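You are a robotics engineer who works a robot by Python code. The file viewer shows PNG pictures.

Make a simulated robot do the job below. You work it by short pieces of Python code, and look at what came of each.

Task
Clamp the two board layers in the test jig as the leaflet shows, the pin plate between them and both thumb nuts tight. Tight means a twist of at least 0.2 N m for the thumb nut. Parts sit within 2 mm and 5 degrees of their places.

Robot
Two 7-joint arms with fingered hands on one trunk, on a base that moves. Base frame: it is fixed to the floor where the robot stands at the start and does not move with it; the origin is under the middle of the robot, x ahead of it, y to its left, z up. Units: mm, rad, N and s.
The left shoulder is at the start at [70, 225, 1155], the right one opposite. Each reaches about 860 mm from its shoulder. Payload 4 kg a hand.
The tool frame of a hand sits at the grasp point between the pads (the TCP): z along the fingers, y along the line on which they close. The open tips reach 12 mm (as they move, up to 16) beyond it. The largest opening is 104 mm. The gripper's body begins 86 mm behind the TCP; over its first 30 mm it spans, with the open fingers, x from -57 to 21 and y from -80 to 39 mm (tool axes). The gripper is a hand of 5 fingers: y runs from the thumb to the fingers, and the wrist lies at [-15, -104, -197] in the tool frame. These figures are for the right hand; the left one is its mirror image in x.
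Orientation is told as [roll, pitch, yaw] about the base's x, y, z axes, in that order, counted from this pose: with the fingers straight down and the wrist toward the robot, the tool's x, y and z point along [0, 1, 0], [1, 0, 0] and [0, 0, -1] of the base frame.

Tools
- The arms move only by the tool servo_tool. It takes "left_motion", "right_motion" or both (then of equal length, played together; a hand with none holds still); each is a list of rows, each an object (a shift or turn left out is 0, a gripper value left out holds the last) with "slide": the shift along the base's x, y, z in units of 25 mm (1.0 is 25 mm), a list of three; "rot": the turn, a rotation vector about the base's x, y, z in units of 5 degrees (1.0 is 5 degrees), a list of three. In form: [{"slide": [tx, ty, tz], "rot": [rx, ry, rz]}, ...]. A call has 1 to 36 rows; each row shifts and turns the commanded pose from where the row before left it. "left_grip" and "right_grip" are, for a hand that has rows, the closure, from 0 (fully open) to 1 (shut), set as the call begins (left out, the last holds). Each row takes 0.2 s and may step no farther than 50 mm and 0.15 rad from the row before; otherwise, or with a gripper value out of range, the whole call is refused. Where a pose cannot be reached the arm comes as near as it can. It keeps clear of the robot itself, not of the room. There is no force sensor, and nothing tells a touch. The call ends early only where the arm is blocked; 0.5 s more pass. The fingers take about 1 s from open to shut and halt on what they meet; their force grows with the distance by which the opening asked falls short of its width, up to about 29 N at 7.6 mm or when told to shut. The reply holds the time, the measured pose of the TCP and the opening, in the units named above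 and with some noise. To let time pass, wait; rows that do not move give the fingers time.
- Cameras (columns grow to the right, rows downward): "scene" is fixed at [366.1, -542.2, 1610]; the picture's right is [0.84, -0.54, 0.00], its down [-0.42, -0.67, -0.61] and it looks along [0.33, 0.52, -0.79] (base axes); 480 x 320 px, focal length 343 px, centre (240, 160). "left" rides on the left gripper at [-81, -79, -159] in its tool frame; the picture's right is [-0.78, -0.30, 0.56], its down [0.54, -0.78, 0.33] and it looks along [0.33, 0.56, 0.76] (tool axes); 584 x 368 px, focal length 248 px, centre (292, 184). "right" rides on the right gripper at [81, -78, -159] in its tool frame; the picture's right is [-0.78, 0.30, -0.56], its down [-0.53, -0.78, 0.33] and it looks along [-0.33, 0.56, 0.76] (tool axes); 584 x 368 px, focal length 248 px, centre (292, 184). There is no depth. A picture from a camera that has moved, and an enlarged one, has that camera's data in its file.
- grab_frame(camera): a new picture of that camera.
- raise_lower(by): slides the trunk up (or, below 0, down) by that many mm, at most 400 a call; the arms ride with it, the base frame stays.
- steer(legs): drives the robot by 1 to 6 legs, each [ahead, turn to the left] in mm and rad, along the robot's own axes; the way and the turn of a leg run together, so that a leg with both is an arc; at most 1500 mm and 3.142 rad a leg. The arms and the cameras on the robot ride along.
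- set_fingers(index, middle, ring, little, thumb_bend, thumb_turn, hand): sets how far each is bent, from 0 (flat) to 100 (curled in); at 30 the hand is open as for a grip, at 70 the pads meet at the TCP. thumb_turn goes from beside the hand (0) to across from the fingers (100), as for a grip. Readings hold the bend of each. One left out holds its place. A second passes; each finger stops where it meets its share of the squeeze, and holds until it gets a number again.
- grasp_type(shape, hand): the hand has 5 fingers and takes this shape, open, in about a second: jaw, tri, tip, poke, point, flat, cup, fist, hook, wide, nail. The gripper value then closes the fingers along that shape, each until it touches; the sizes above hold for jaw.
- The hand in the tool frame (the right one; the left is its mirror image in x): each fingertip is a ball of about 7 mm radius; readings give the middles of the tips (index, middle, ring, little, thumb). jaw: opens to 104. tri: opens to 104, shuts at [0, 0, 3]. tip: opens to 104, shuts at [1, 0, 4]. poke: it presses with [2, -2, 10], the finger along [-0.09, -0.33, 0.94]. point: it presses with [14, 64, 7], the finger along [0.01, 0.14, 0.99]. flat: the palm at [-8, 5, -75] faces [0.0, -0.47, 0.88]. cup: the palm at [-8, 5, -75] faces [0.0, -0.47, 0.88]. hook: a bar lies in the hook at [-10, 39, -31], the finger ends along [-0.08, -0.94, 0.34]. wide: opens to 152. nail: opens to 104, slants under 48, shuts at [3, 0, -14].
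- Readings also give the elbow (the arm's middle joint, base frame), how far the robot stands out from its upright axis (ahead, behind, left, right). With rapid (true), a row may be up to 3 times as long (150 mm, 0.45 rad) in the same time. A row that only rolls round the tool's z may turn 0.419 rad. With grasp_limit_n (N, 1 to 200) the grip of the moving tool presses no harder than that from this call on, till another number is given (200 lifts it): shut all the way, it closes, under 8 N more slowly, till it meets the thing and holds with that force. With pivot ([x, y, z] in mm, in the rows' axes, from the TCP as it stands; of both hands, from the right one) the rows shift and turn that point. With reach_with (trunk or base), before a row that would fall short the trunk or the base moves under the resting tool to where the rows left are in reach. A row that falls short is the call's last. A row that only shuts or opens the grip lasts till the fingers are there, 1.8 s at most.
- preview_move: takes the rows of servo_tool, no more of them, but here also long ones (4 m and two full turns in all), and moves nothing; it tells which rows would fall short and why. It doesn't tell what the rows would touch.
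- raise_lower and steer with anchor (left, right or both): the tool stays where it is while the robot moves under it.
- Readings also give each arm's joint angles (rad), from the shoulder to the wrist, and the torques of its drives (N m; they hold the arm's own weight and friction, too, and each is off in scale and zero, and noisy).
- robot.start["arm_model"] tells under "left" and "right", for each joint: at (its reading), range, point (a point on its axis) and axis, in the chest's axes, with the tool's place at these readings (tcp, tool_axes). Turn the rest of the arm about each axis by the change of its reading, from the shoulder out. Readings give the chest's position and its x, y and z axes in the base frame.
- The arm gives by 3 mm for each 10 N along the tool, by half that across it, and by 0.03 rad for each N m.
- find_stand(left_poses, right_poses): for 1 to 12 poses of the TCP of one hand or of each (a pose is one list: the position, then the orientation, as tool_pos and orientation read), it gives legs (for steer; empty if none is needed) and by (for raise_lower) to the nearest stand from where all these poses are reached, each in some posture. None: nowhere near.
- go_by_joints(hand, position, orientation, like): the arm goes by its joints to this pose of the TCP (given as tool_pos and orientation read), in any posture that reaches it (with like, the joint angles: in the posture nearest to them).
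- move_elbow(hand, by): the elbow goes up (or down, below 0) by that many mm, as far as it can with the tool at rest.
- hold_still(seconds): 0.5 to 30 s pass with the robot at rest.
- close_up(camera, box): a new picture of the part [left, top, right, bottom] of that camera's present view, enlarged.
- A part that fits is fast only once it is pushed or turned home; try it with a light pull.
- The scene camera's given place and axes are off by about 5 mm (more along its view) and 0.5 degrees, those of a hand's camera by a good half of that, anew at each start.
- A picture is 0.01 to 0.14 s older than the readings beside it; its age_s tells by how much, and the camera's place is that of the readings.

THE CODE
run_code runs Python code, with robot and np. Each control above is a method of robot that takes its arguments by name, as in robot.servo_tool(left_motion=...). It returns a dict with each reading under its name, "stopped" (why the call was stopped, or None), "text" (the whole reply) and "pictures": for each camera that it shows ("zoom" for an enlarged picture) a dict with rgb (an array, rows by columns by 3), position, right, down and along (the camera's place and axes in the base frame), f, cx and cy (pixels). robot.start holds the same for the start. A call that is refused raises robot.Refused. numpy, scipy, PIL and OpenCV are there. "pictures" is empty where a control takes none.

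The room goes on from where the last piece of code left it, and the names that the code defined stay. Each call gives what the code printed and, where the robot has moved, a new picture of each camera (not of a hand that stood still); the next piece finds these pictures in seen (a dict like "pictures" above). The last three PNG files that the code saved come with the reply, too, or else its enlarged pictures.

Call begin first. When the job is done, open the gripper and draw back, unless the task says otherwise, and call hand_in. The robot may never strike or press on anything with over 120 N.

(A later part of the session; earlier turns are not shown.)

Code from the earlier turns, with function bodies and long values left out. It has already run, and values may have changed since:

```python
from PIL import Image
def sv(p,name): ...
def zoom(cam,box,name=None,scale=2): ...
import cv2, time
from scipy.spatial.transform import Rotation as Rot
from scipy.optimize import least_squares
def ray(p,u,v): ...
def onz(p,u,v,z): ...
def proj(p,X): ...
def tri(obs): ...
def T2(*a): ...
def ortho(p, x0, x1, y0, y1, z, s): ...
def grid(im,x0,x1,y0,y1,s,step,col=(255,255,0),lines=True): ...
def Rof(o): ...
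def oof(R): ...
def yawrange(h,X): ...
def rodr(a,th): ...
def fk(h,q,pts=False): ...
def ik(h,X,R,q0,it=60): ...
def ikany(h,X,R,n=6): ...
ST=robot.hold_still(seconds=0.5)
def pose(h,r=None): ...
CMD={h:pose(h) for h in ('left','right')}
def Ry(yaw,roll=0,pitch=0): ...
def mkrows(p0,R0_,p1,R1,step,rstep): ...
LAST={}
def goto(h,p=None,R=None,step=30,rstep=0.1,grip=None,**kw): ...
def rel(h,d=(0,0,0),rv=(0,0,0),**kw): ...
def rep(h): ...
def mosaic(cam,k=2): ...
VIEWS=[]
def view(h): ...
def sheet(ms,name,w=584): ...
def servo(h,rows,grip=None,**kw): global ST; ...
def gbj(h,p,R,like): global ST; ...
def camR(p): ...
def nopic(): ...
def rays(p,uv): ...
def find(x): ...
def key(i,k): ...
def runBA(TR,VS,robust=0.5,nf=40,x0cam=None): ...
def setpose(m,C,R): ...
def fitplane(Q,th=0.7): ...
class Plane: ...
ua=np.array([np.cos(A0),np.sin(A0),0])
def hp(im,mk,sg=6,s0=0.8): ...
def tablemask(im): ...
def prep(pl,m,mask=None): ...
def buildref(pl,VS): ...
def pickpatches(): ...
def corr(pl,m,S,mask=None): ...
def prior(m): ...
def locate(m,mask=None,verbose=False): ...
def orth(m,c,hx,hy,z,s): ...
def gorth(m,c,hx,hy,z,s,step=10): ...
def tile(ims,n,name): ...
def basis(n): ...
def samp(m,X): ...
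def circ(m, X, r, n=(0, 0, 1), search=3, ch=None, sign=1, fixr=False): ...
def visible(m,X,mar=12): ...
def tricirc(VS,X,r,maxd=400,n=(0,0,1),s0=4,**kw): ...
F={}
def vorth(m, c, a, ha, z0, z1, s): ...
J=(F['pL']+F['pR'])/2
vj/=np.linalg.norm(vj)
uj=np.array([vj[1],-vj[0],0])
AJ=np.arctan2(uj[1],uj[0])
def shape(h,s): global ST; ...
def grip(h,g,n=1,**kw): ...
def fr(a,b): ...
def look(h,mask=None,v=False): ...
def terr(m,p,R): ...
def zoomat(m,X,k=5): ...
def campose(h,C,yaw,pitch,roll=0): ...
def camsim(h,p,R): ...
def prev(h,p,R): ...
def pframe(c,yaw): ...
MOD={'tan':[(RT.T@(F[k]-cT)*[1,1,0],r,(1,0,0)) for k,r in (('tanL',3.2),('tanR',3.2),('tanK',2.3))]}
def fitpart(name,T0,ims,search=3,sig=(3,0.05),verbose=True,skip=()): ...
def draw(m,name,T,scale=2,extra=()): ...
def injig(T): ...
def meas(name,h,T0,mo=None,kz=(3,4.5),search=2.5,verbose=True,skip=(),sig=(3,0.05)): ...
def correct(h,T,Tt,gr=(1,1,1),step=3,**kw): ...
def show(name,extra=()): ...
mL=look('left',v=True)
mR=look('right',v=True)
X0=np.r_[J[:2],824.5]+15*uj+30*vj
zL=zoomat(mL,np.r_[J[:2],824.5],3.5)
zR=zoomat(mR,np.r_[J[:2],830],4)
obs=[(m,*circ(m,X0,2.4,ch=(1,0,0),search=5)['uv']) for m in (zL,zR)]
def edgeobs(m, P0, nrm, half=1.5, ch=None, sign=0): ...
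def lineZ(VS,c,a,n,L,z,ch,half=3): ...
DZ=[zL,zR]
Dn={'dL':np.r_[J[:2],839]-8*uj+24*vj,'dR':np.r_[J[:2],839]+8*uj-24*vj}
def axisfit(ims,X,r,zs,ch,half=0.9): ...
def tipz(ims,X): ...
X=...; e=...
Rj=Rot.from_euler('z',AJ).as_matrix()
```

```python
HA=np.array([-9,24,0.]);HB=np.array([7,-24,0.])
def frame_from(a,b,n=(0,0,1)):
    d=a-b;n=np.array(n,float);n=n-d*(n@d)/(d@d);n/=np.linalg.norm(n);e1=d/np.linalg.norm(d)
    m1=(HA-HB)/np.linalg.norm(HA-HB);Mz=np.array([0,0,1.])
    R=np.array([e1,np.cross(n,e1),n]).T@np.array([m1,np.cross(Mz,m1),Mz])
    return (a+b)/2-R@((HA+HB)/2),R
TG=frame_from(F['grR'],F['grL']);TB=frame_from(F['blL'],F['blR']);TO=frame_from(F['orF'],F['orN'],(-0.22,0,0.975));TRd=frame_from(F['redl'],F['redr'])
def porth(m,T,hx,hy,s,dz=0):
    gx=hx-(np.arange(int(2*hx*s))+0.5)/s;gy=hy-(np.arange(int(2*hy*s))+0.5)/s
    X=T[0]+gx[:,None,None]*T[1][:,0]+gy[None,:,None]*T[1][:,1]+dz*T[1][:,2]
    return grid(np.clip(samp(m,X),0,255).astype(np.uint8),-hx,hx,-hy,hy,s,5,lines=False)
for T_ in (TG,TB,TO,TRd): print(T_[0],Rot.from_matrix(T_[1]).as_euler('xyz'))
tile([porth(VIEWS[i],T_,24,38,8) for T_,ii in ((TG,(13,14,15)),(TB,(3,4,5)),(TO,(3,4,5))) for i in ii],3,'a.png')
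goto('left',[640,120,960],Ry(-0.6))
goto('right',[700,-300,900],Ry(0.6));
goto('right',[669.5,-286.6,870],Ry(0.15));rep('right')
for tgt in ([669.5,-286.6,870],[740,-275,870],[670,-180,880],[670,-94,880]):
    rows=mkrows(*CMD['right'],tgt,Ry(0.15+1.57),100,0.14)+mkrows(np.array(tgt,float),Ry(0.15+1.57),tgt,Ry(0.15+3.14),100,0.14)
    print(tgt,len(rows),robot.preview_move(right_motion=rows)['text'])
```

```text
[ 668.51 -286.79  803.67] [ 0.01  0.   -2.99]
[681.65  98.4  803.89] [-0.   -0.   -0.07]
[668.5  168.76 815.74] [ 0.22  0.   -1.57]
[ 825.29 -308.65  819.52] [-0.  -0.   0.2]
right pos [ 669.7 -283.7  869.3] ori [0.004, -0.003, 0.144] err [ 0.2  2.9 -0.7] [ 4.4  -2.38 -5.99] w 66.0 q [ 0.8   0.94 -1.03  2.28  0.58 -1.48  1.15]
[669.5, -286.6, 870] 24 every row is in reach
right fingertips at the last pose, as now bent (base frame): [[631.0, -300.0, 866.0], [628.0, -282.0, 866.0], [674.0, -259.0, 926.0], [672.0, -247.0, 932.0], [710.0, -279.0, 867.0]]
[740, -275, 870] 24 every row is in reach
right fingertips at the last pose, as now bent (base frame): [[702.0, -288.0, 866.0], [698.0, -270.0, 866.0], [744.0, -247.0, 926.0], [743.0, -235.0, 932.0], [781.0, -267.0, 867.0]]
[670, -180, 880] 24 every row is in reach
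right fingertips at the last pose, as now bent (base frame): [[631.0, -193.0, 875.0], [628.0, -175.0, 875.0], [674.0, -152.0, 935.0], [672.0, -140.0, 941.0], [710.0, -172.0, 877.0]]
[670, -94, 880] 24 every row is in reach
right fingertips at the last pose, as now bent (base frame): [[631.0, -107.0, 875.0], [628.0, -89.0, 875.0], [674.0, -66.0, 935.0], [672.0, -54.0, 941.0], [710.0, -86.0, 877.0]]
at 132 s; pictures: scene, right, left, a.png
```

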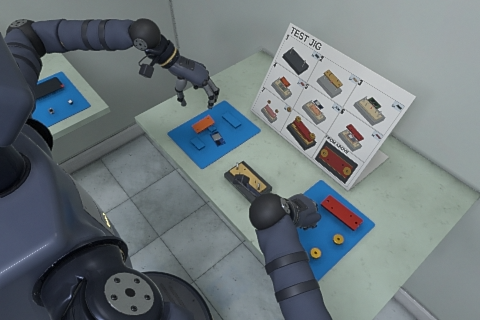

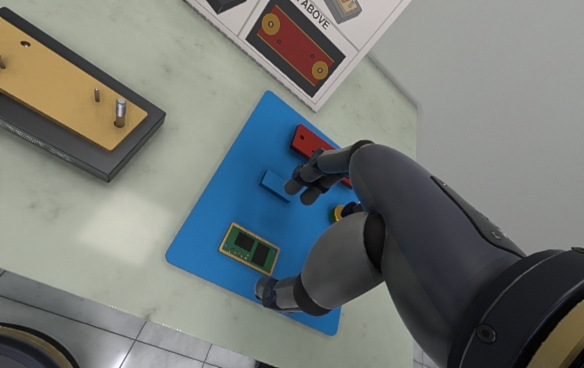

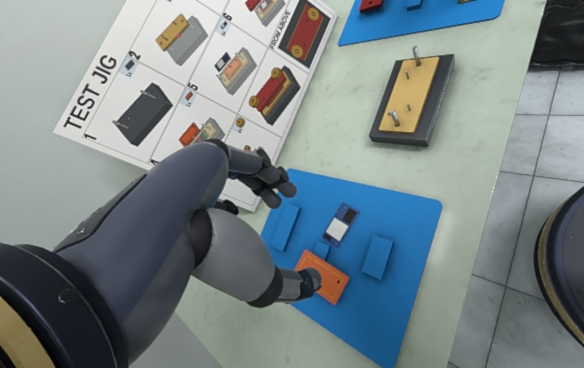

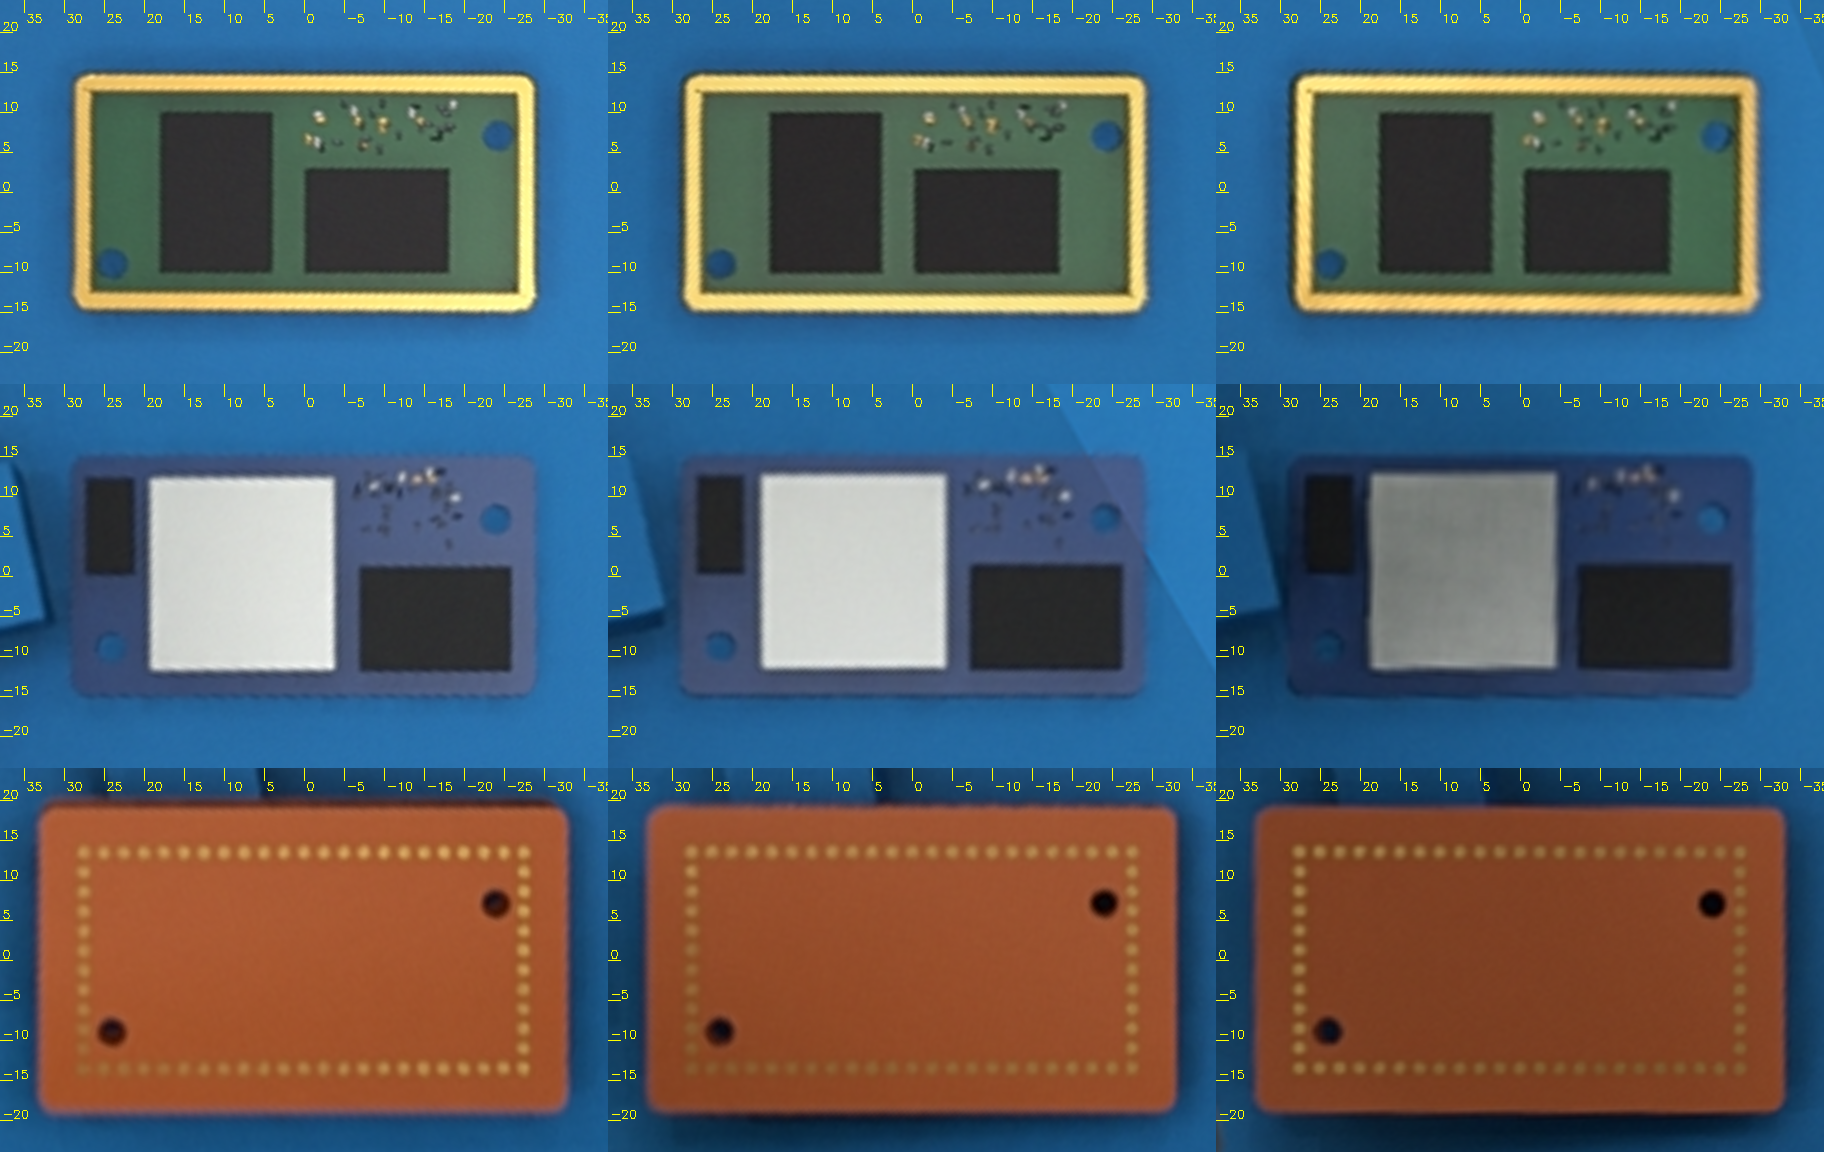

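```python
MOD['green']=[(HA,1.75,(0,0,-1)),(HB,1.75,(0,0,-1))]
shape('right','nail');grip('right',0.6);print(ST['right_width'],ST['right_fingertips'])
yG=Rot.from_matrix(TG[1]).as_euler('xyz')[2]+2*np.pi
goto('right',[668.5,-286.8,870],Ry(1.7));rep('right')
goto('right',[668.5,-286.8,860],Ry(yG));rep('right')
for yaw,pit in ((-1.0,-0.4),(-1.15,-0.45),(-1.2,-0.6)):
    p,R=campose('left',[630,10,1010],yaw,pit);print(yaw,pit,p,proj(camsim('left',p,R),TG[0]).ravel(),prev('left',p,R))
```

```text
41.7 [[-0.1, 27.5, -14.1], [-9.6, -4.2, -47.3], [-25.3, -7.0, -55.8], [-36.6, -8.2, -61.7], [0.8, -30.3, -13.6]]
right pos [ 668.8 -284.8  870.8] ori [-0.002, -0.005, 1.7] err [0.3 2.  0.8] [ 5.22 -1.34 -0.01] w 41.7 q [ 0.95  0.98 -1.04  1.83  1.74 -1.21 -0.89]
right pos [ 669.2 -284.4  860. ] ori [0.001, -0.002, -2.998] err [ 0.7  2.4 -0. ] [-1.28  1.83 -5.1 ] w 41.7 q [ 1.42  0.59 -1.64  1.43  1.96 -1.84 -2.27]
-1.0 -0.4 [772.38 -56.41 895.64] [484.46  92.65] every row is in reach
left fingertips at the last pose, as now bent (base frame): [[782.0, -90.0, 907.0], [796.0, -80.0, 907.0], [776.0, -20.0, 945.0], [784.0, -10.0, 951.0], [753.0, -29.0, 880.0]]
-1.15 -0.45 [763.12 -82.   902.43] [448.67 123.25] every row is in reach
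left fingertips at the last pose, as now bent (base frame): [[768.0, -117.0, 915.0], [783.0, -109.0, 915.0], [771.0, -45.0, 950.0], [781.0, -36.0, 956.0], [748.0, -53.0, 885.0]]
-1.2 -0.6 [ 763.62 -102.08  924.31] [462.64 164.83] every row is in reach
left fingertips at the last pose, as now bent (base frame): [[766.0, -135.0, 942.0], [781.0, -128.0, 942.0], [772.0, -59.0, 967.0], [781.0, -50.0, 972.0], [751.0, -75.0, 902.0]]
at 142 s; pictures: scene, right
```

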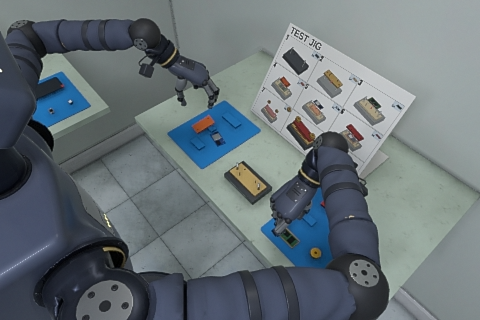

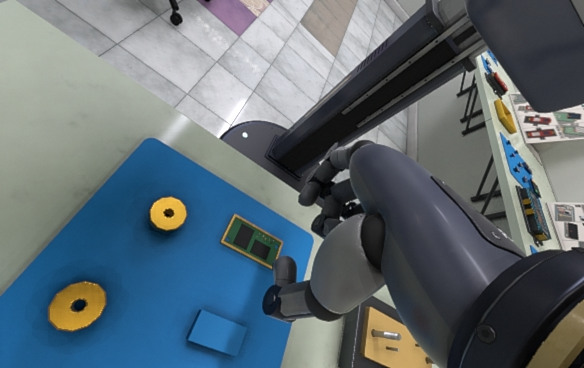

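```python
p,R=campose('left',[630,15,1015],-1.15,-0.45)
goto('left',p,R);rep('left')
goto('right',[668.5,-286.8,830],Ry(yG),step=10)
goto('right',[668.5,-286.8,810],Ry(yG),step=5);rep('right')
mL=look('left',v=True);mR=look('right',v=True);print(mR['T'][0],oof(mR['T'][1]),ST['right_fingertips'])
zL=zoomat(mL,TG[0]+[0,0,10],6);zR=zoomat(mR,TG[0],4)
Image.fromarray(draw(zL,'green',TG)).save('a.png');Image.fromarray(draw(zR,'green',TG)).save('b.png')
```

```text
left pos [760.6 -77.5 906.7] ori [0.004, -0.45, -1.152] err [-2.52 -0.5  -0.73] [ 1.47 -3.29 -0.26] w 59.8 q [ 1.06  0.59 -1.16  1.5   1.81 -0.72 -0.78]
right pos [ 666.9 -284.4  810.8] ori [0.001, -0.004, -3.0] err [-1.6  2.4  0.8] [-1.57  3.81 -7.1 ] w 41.7 q [ 1.33  0.56 -1.65  1.36  1.88 -1.77 -2.32]
loc left (48, 13, 0.21) corr [ 0.34  0.15  0.2   0.07 -1.    0.06]
loc right (5, 0, 0.32) corr [ 0.24 -0.17 -0.98  0.15 -0.1   7.07]
[ 667.04 -284.91  809.7 ] [ 0.   -0.   -2.99] [[1.0, 27.7, -14.1], [-9.6, -4.2, -47.3], [-25.3, -7.0, -55.8], [-36.6, -8.2, -61.7], [0.6, -29.1, -15.2]]
at 146 s; pictures: scene, right, left, a.png, b.png
```

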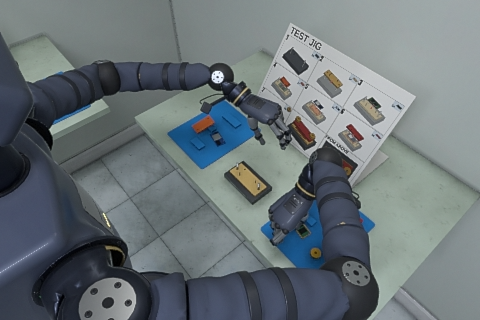

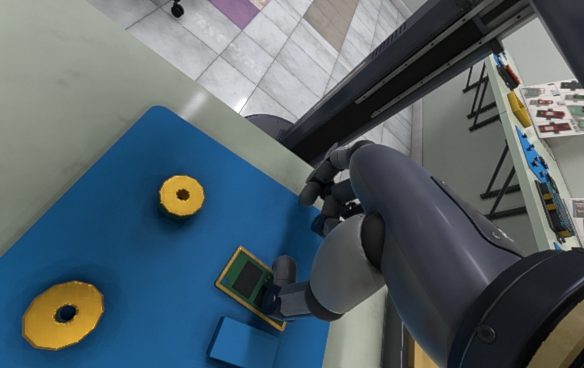

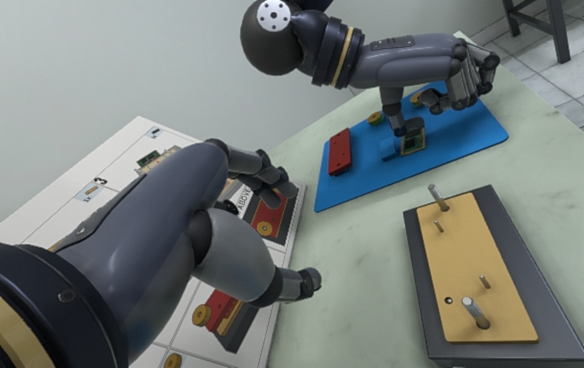

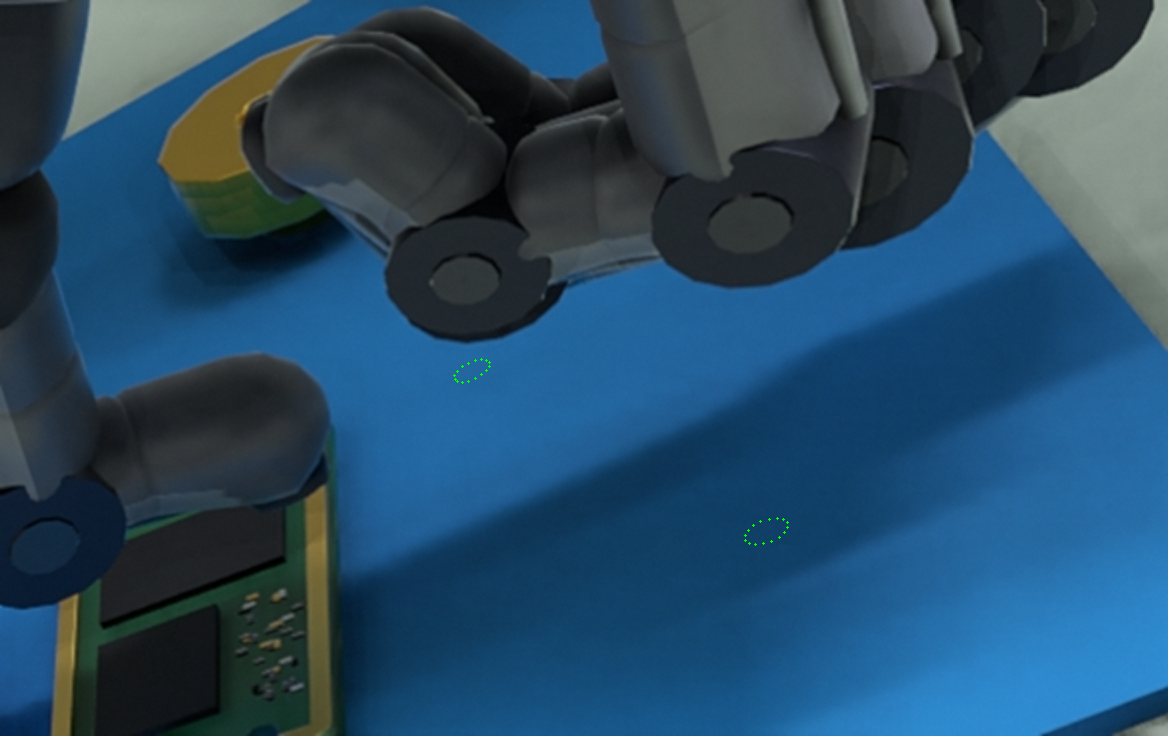

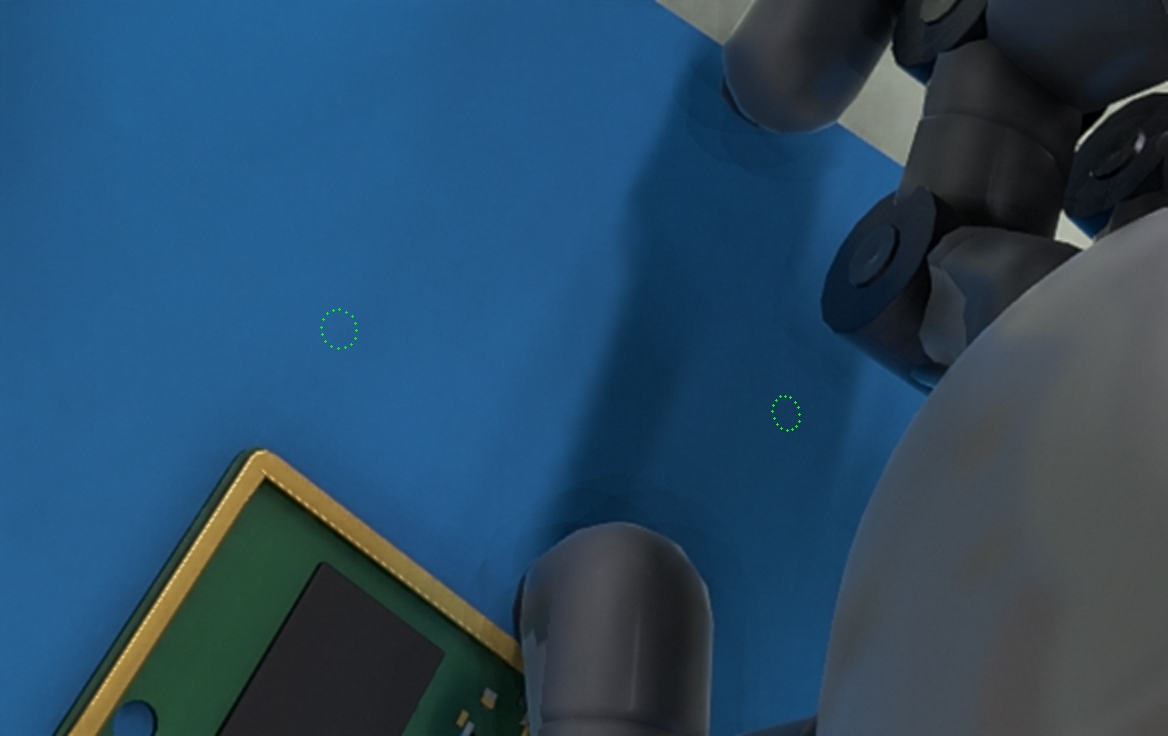

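```python
Image.fromarray(np.hstack([gorth(mL,(720,-310),110,90,804,3.5),gorth(mR,(720,-310),110,90,804,3.5)])).save('c.png')
goto('right',[668.5,-286.8,880],Ry(yG),step=10)
goto('right',[690,-300,890],Ry(1.5));
mR=look('right',v=True);mL=look('left',v=True)
Image.fromarray(np.hstack([gorth(mL,(720,-310),110,90,804,3.5),gorth(mR,(720,-310),110,90,804,3.5)])).save('a.png')
zoom('scene',[255,175,385,290],'b.png');
```

```text
loc right (65, 71, 0.11) corr [ 0.63 -0.56  0.05 -0.1   1.05 -2.1 ]
loc left (62, 13, 0.23) corr [-0.19 -0.34  0.17  0.02 -1.06 -0.26]
at 152 s; pictures: scene, right, c.png, a.png, b.png
```

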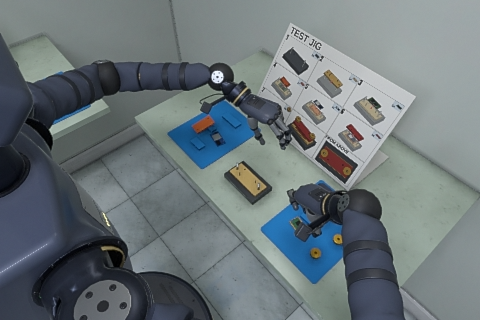

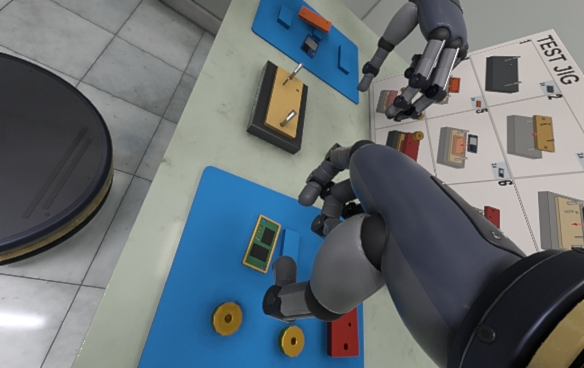

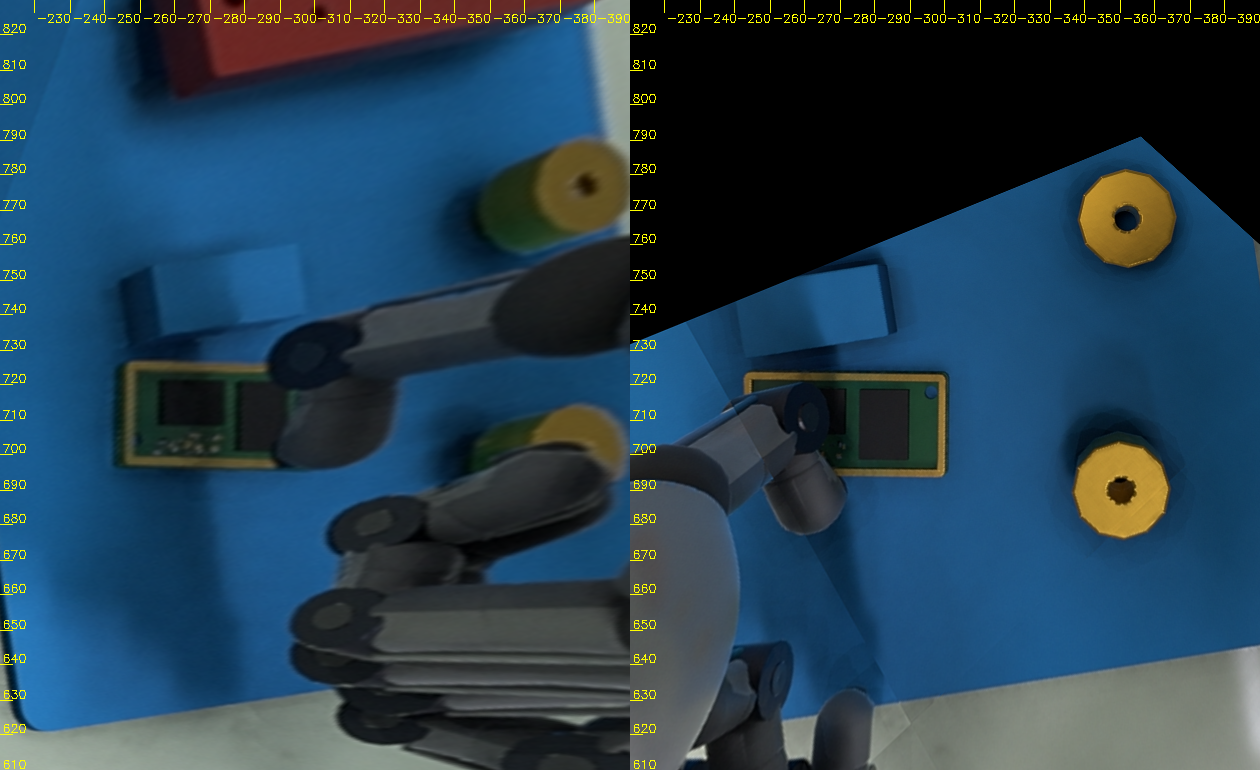

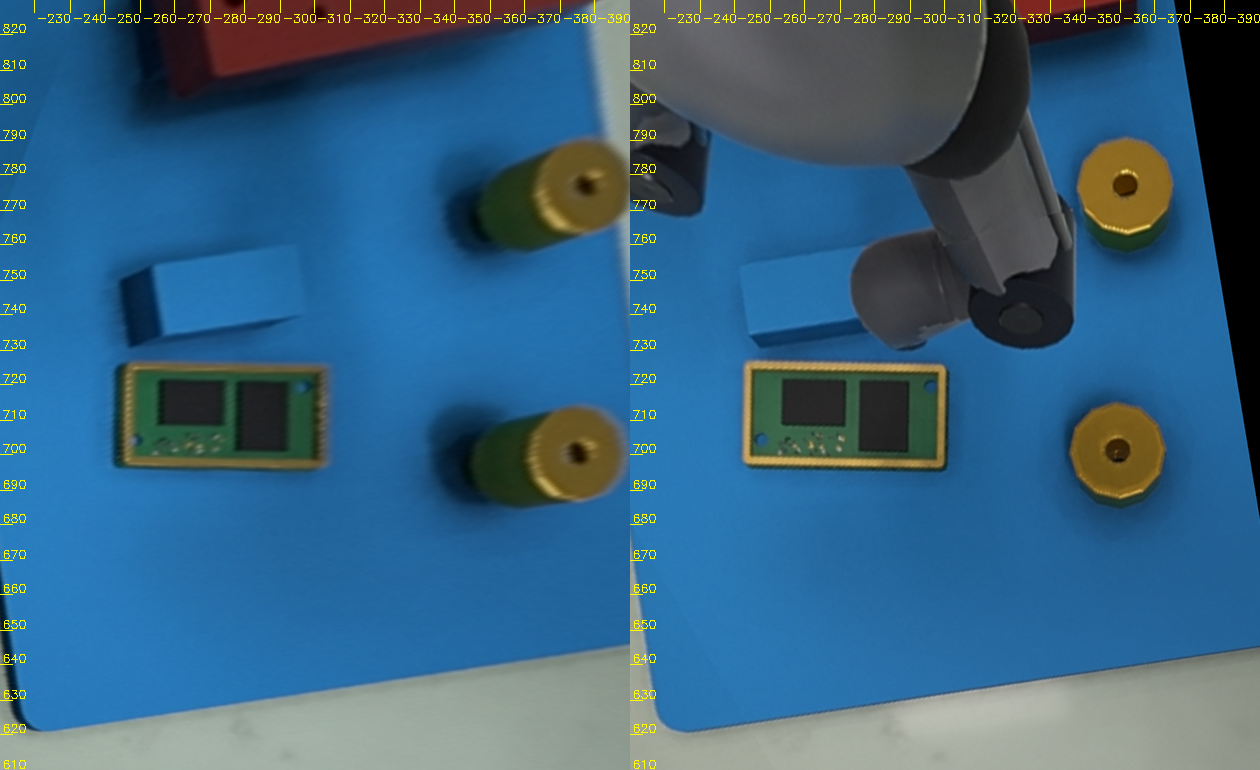

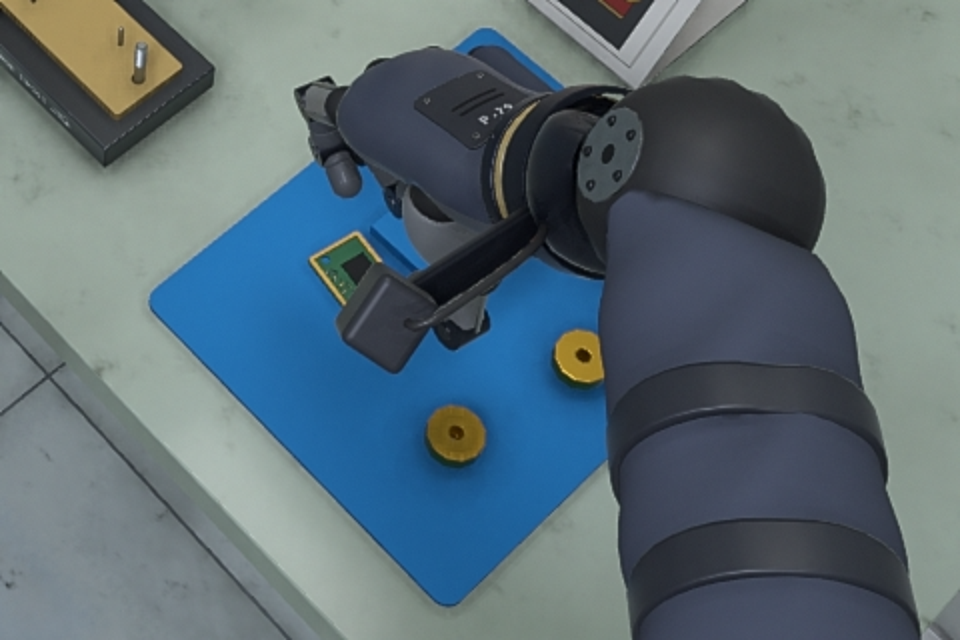

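```python
TG0=pframe([710.5,-281.5,803.7],np.pi-0.02)
zL=zoomat(mL,TG0[0],6);zR=zoomat(mR,TG0[0],5)
TG=fitpart('green',TG0,[zR,mR,zL],sig=(3,0.05));print(TG[0],Rot.from_matrix(TG[1]).as_euler('xyz'))
a=circ(zR,TG[0]+TG[1]@HA,1.75,ch=(0,0,-1));b=circ(zR,TG[0]+TG[1]@HB,1.75,ch=(0,0,-1));print(a,b)
Image.fromarray(draw(zL,'green',TG)).save('a.png');Image.fromarray(draw(zR,'green',TG)).save('b.png')
Image.fromarray(np.vstack([vorth(zL,TG[0]+TG[1]@[0,-29,0],TG[1][:,0],20,798,812,30),vorth(zL,[741,-254.5],ua,20,798,815,30)])).save('c.png')
```

```text
green obs [(0, 0, np.float64(1.63)), (0, 1, np.float64(1.59)), (1, 1, np.float64(1.51)), (2, 1, np.float64(1.78))] res mm [-0.   -0.01 -0.16  0.02  0.03 -0.02 -0.04 -0.  ]
  sd [0.24 0.11 0.49] [24.3  48.55 10.17]
[ 711.   -281.79  803.41] [-0.02 -0.01  3.14]
{'X': array([ 719.86, -305.85,  802.97]), 'uv': array([294.22, 310.94]), 'r': np.float64(1.631957985373576), 'res': 0.02821994893516, 'w': 3.7336082458496094} {'X': array([ 704.29, -257.66,  803.84]), 'uv': array([301.84,  75.  ]), 'r': np.float64(1.5900891651571065), 'res': 0.02367278242986548, 'w': 3.3841209411621094}
at 152 s; pictures: a.png, b.png, c.png
```

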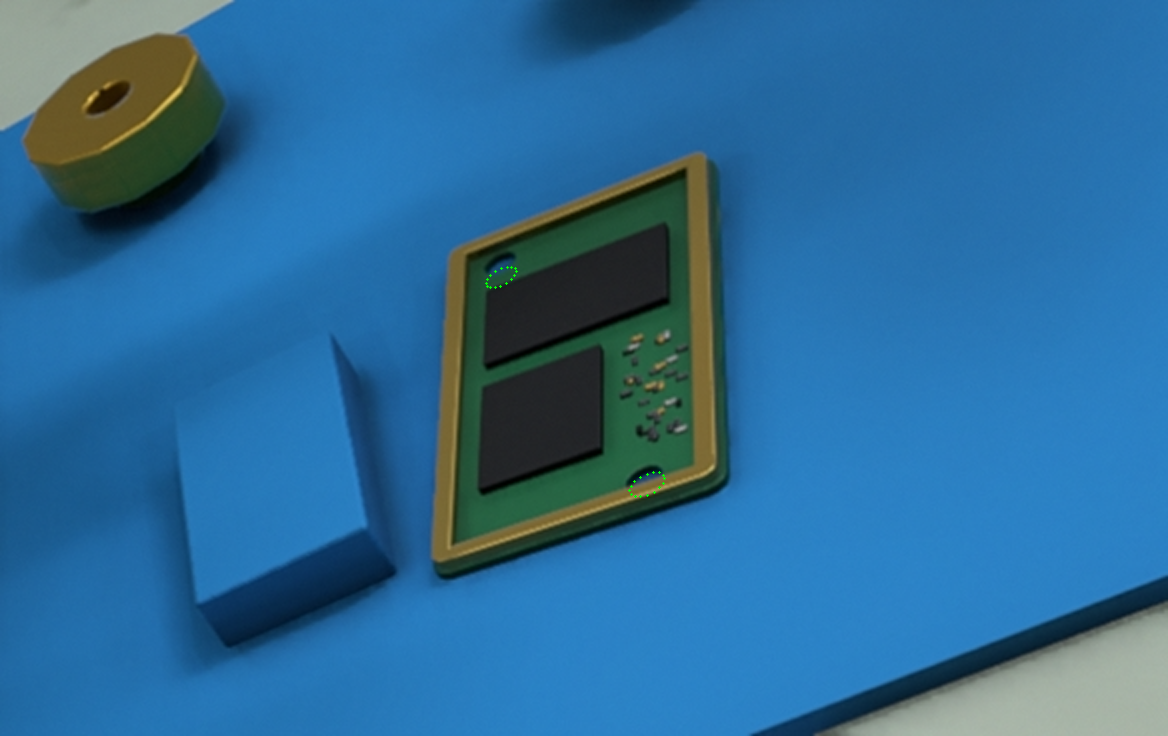

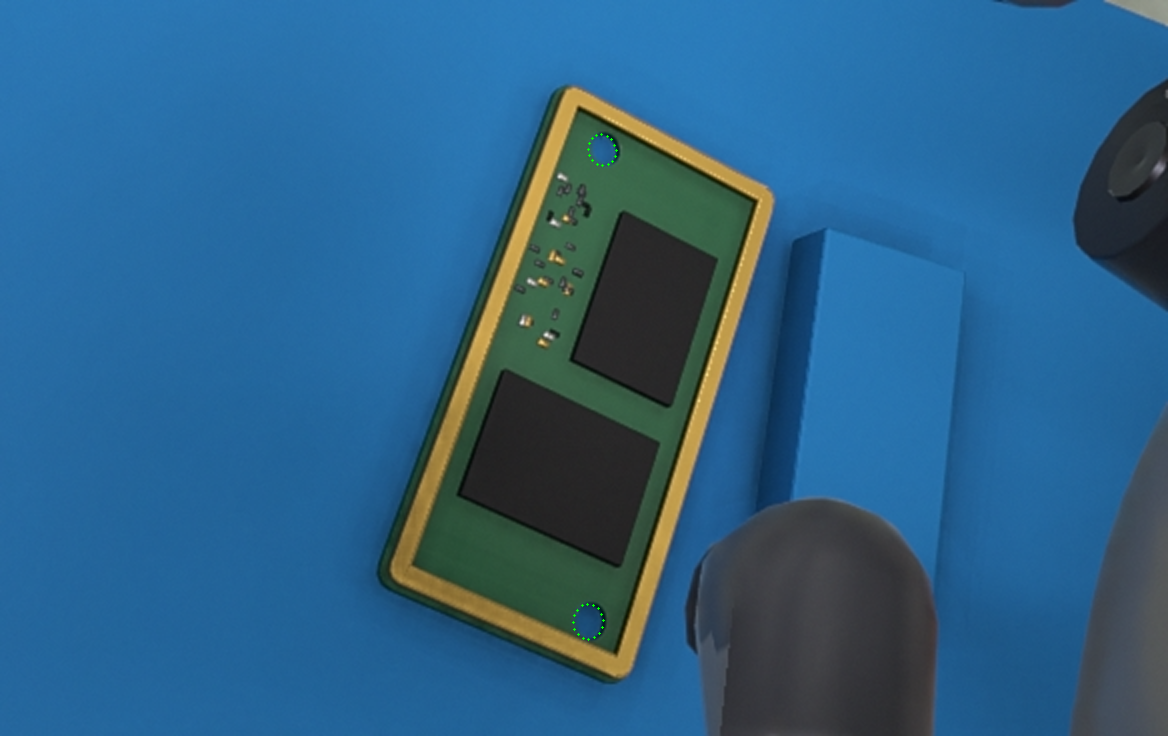

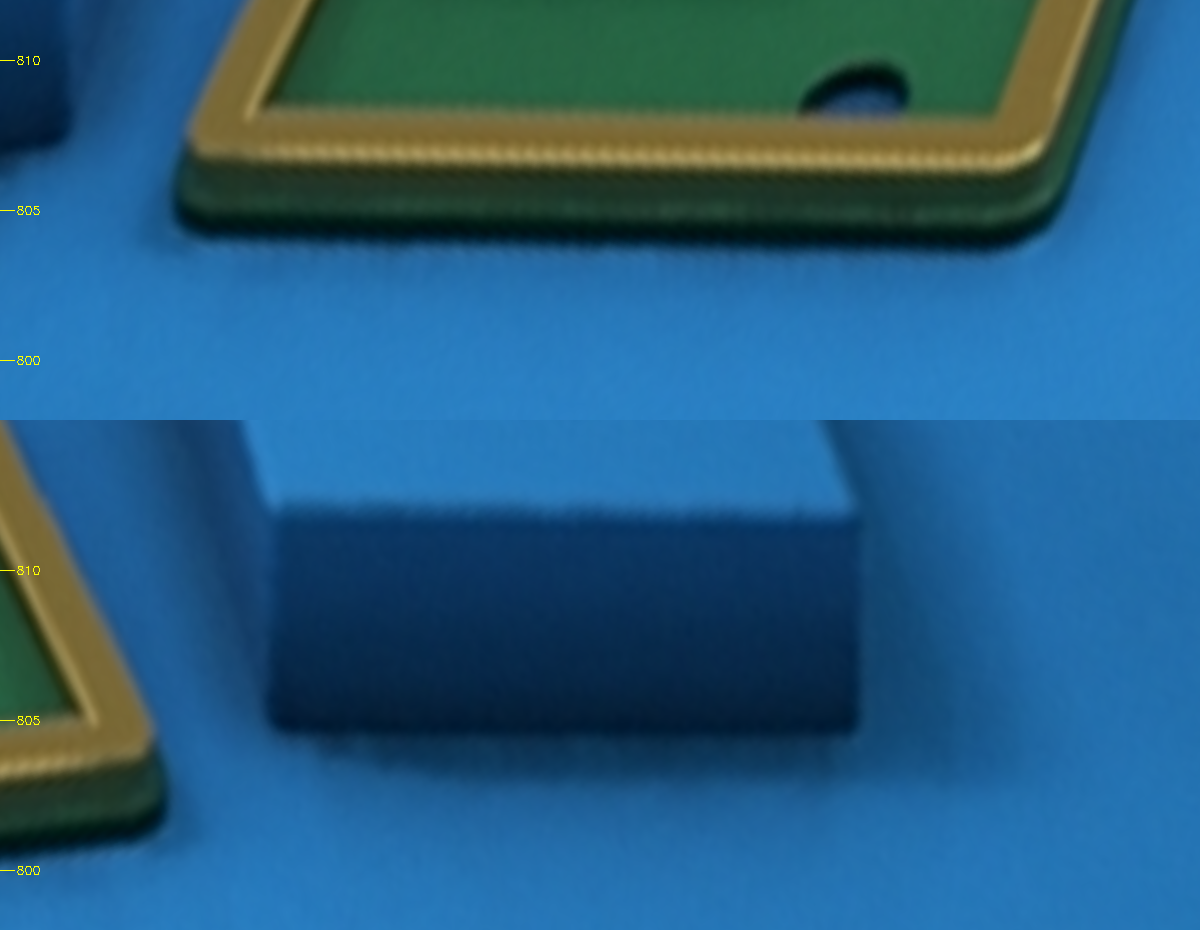

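```python
_circ0=circ
def circ(m,X,r,n=(0,0,1),search=3,ch=None,sign=1,fixr=False):
    if not isinstance(ch,str): return _circ0(m,X,r,n,search,ch,sign,fixr)
    # colour distance from the surrounding surface, saturated
    a,b,n_=basis(n);th=np.linspace(0,2*np.pi,48);ring=np.array(X)+(r+0.9)*(np.cos(th)[:,None]*a+np.sin(th)[:,None]*b)
    col=np.median(samp(m,ring[None])[0],0)
    D=np.linalg.norm(np.asarray(m['rgb']).astype(np.float32)-col,axis=2)
    sat=max(0.45*np.linalg.norm(col),18) if ch=='dist' else max(0.25*np.linalg.norm(col),12)
    m2=dict(m);m2['rgb']=np.repeat((100-np.minimum(D,sat)/sat*100)[...,None],3,2).astype(np.float32)
    return _circ0(m2,X,r,n,search,(1,0,0),1,fixr)
def seg(a,b,nrm,ch,step=1.5):
    a,b=np.array(a,float),np.array(b,float);n=int(np.linalg.norm(b-a)/step)+1
    return (a+np.linspace(0,1,n)[:,None]*(b-a),np.array(nrm,float),ch)
def rect(x0,x1,y0,y1,z,ch,inset=2.5,step=1.5):
    # ch rises outward
    return [seg([x1,y0+inset,z],[x1,y1-inset,z],[1,0,0],ch,step),seg([x0,y0+inset,z],[x0,y1-inset,z],[-1,0,0],ch,step),seg([x0+inset,y1,z],[x1-inset,y1,z],[0,1,0],ch,step),seg([x0+inset,y0,z],[x1-inset,y0,z],[0,-1,0],ch,step)]
EDG={}
def collect(name,T,ims,S,skip=()):
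    co=[];eo=[]
    for ii,m in enumerate(ims):
        for k,(q,r,ch) in enumerate(MOD[name]):
            X=T[0]+T[1]@q
            if (ii,k) in skip or not visible(m,X,10): continue
            c=circ(m,X,r,n=T[1][:,2],search=S,ch=ch)
            if c and c['res']<0.07 and abs(c['r']-r)<0.2 and c['w']>0.15: co.append((m,q,c['uv'],ii,k,c))
        for k,(Q,nr,ch) in enumerate(EDG.get(name,[])):
            X=T[0]+Q@T[1].T;ok=np.array([visible(m,x,8) for x in X])
            if ok.sum()<3: continue
            X=X[ok];N_=np.tile(T[1]@nr,(len(X),1));t_,w=edgeobs(m,X,N_,max(S,0.6),ch)
            good=(w>0.5*np.percentile(w,75))&(w>0.35)
            if good.sum()<3: continue
            eo.append((m,Q[ok][good],np.cross(nr,[0,0,1.]),proj(m,(X+t_[:,None]*N_)[good]),ii,k,t_[good]))
    return co,eo
def eres(m,Q,d,uv,p,R):
    X=p+Q@R.T;a=proj(m,X);b=proj(m,X+R@d)-a;b/=np.linalg.norm(b,axis=1)[:,None]
    return ((uv-a)[:,0]*b[:,1]-(uv-a)[:,1]*b[:,0])*np.linalg.norm(m['position']-p)/m['f']
def fitpart(name,T0,ims,search=3,sig=(3,0.05),verbose=True,skip=()):
    p0,R0_=T0;x=np.zeros(6);T=T0
    for it,S in enumerate((search,min(search,1.2),0.6)):
        co,eo=collect(name,T,ims,S,skip)
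        def res(x):
            R=Rot.from_rotvec(x[3:]).as_matrix()@R0_;p=p0+x[:3]
            return np.concatenate([(proj(m,p+R@q)-uv)*np.linalg.norm(m['position']-p)/m['f']/0.05 for m,q,uv,*_ in co]+[eres(*e[:4],p,R)/0.2 for e in eo]+[x[:3]/sig[0],x[3:]/sig[1]])
        s=least_squares(res,x,loss='soft_l1',f_scale=0.7,x_scale=[1,1,1,.02,.02,.02])
        s=least_squares(res,s.x,loss='cauchy',f_scale=1.0,x_scale=[1,1,1,.02,.02,.02]);x=s.x
        T=(p0+x[:3],Rot.from_rotvec(x[3:]).as_matrix()@R0_)
    LAST['fit']=(co,eo);ee=np.abs(s.fun[2*len(co):-6])*0.2
    LAST['q']='circ %s res %s edges %d med %.2f'%([(o[3],o[4]) for o in co],s.fun[:2*len(co)]*0.05,len(ee),np.median(ee) if len(ee) else 0)
    if verbose: print(name,LAST['q'])
    return T
def draw(m,name,T,scale=2,extra=()):
    im=cv2.resize(np.asarray(m['rgb']).astype(np.uint8),None,fx=scale,fy=scale,interpolation=cv2.INTER_CUBIC)
    th=np.linspace(0,2*np.pi,16,endpoint=False)
    if name:
      Q=np.vstack([q+r*np.c_[np.cos(th),np.sin(th),0*th] for q,r,ch in MOD[name]]+[e[0] for e in EDG.get(name,[])])
      for uv in proj(m,T[0]+Q@T[1].T): cv2.circle(im,tuple(np.round(uv*scale-0.5).astype(int).tolist()),1,(255,0,0) if name in('green','blue') else (0,255,0),-1)
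    for X in extra: cv2.drawMarker(im,tuple(np.round(proj(m,X)*scale-0.5).astype(int).tolist()),(255,0,255),cv2.MARKER_CROSS,10,1)
    return im
def calib_edges(name,T,ims):
    co,eo=collect(name,T,ims,0.9);out={}
    for m,Q,d,uv,ii,k,t_ in eo:
        nr=T[1]@EDG[name][k][1];dd=T[0]+T[1]@Q.mean(0)-m['position']
        out.setdefault(k,[]).append(((dd@nr)/-(dd@T[1][:,2]),np.median(t_)))
    for k,v in out.items():
        v=np.array(v);A=np.c_[np.ones(len(v)),v[:,0]];x=np.linalg.lstsq(A,v[:,1],rcond=None)[0]
        print(k,EDG[name][k][1],'off %.2f dz %.2f'%tuple(x),'slopes',v[:,0],'t',v[:,1])
    print([(o[3],o[4],round(float(o[5]['r']),2),(T[1].T@(o[5]['X']-T[0])-o[1])[:2].round(2).tolist()) for o in co])
MOD['green']=[(HA,1.7,'dist'),(HB,1.7,'dist')]
EDG['green']=rect(-14.6,14.6,-28.6,28.6,1.6,(-1,0,0.6))+rect(-12.4,12.4,-26.4,26.4,1.6,(1,0,-0.6),inset=1)
T0=(np.r_[TG0[0][:2]*0+[710.9,-281.6],804.5],Rot.from_euler('z',np.pi-0.01).as_matrix())
TG=fitpart('green',T0,[zR,zL],search=1.2,sig=(1,0.003));print(TG[0],Rot.from_matrix(TG[1]).as_euler('xyz')*[1000,1000,1])
calib_edges('green',TG,[zR,zL])
Image.fromarray(draw(zL,'green',TG)).save('a.png');Image.fromarray(draw(zR,'green',TG)).save('b.png')
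```

```text
green circ [(0, 0), (0, 1), (1, 0), (1, 1)] res [-0.13  0.   -0.11  0.05  0.09  0.25  0.05  0.23] edges 408 med 0.05
[ 710.68 -281.92  804.48] [-0.28  0.84  3.12]
0 [1. 0. 0.] off 1.83 dz 5.25 slopes [-0.37 -0.35] t [-0.1  -0.01]
1 [-1.  0.  0.] off 2.45 dz -5.07 slopes [0.49 0.49] t [-0.01 -0.03]
2 [0. 1. 0.] off -0.05 dz 0.07 slopes [-0.24  1.55] t [-0.07  0.06]
3 [ 0. -1.  0.] off -0.09 dz -0.11 slopes [ 0.47 -1.28] t [-0.14  0.05]
4 [1. 0. 0.] off -0.59 dz -1.77 slopes [-0.38 -0.36] t [0.08 0.05]
5 [-1.  0.  0.] off 18.89 dz -39.38 slopes [0.48 0.48] t [ 0.07 -0.02]
6 [0. 1. 0.] off 0.09 dz -0.11 slopes [-0.25  1.54] t [ 0.11 -0.09]
7 [ 0. -1.  0.] off 0.05 dz 0.07 slopes [ 0.46 -1.29] t [ 0.09 -0.05]
[(0, 0, 1.86, [-0.12, -0.05]), (0, 1, 1.88, [-0.09, -0.1]), (1, 0, 1.83, [-0.1, 0.45]), (1, 1, 1.83, [-0.04, 0.32])]
at 152 s; pictures: a.png, b.png
```

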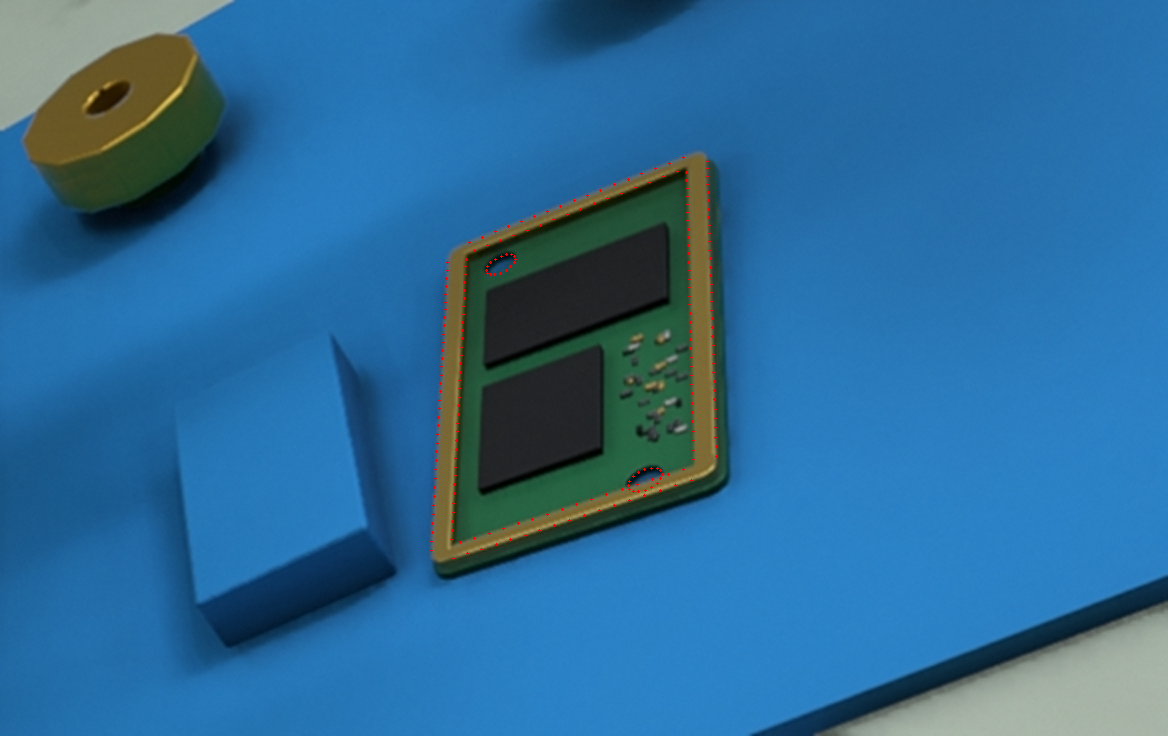

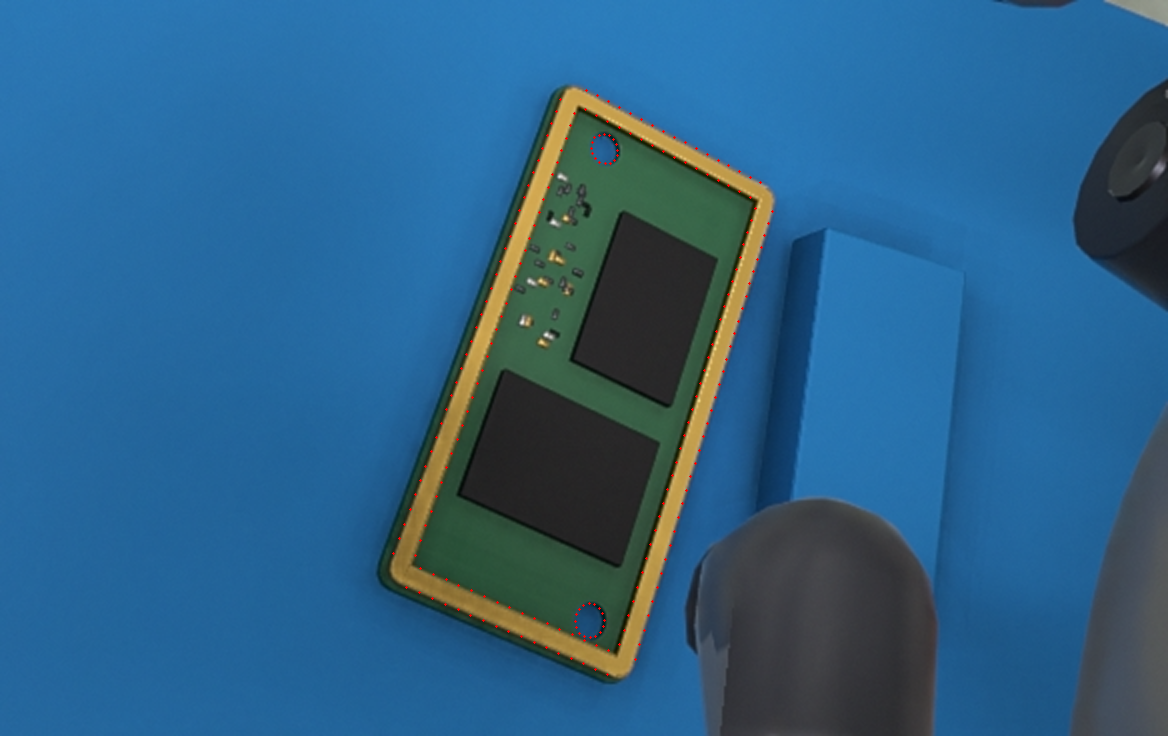

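```python
EDG['green']=rect(-14.55,14.55,-28.55,28.55,1.4,(-1,0,0.6))+rect(-12.45,12.45,-26.45,26.45,1.4,(1,0,-0.6),inset=1)
MOD['green']=[(HA,1.8,'dist'),(HB,1.8,'dist')]
TG=(TG[0]+[0,0,0.2],TG[1])
goto('right',[711,-304,870],Ry(-0.02));rep('right')
goto('right',[711,-304,820],Ry(-0.02),step=10);
def fine(h,p,R,n=1,gr=0.5,step=3):
    for i in range(n):
        m=look(h);e,r=terr(m,p,R);rel(h,e,r*gr,step=step)
    m=look(h);e,r=terr(m,p,R);print('fine',m['loc'],'remaining',e,r*1000);return m
mR=fine('right',[711,-304.2,806],Ry(-0.02));print(ST['right_fingertips'],ST['right_bend'])
mL=look('left');zL=zoomat(mL,[711,-300,812],6);zR=zoomat(mR,[715,-295,806],3.5)
Image.fromarray(draw(zL,'green',TG)).save('a.png');Image.fromarray(draw(zR,'green',TG)).save('b.png')
zoom('scene',[275,200,335,245],'c.png');
```

```text
right pos [ 709.5 -298.9  871.6] ori [0.002, -0.002, -0.022] err [-1.5  5.1  1.6] [ 1.96 -2.04 -2.  ] w 41.7 q [ 1.39  0.98 -1.66  2.16  0.7  -1.33  1.49]
fine (27, 2, 0.21) remaining [-0.23  1.01 -0.42] [ 4.41 -2.85  3.06]
[[1.0, 27.7, -14.1], [-9.6, -4.2, -47.3], [-24.9, -7.0, -54.9], [-36.6, -8.2, -61.7], [0.6, -29.1, -15.2]] [64.0, 93.0, 95.0, 96.0, 42.0, 100.0]
at 159 s; pictures: scene, right, a.png, b.png, c.png
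```

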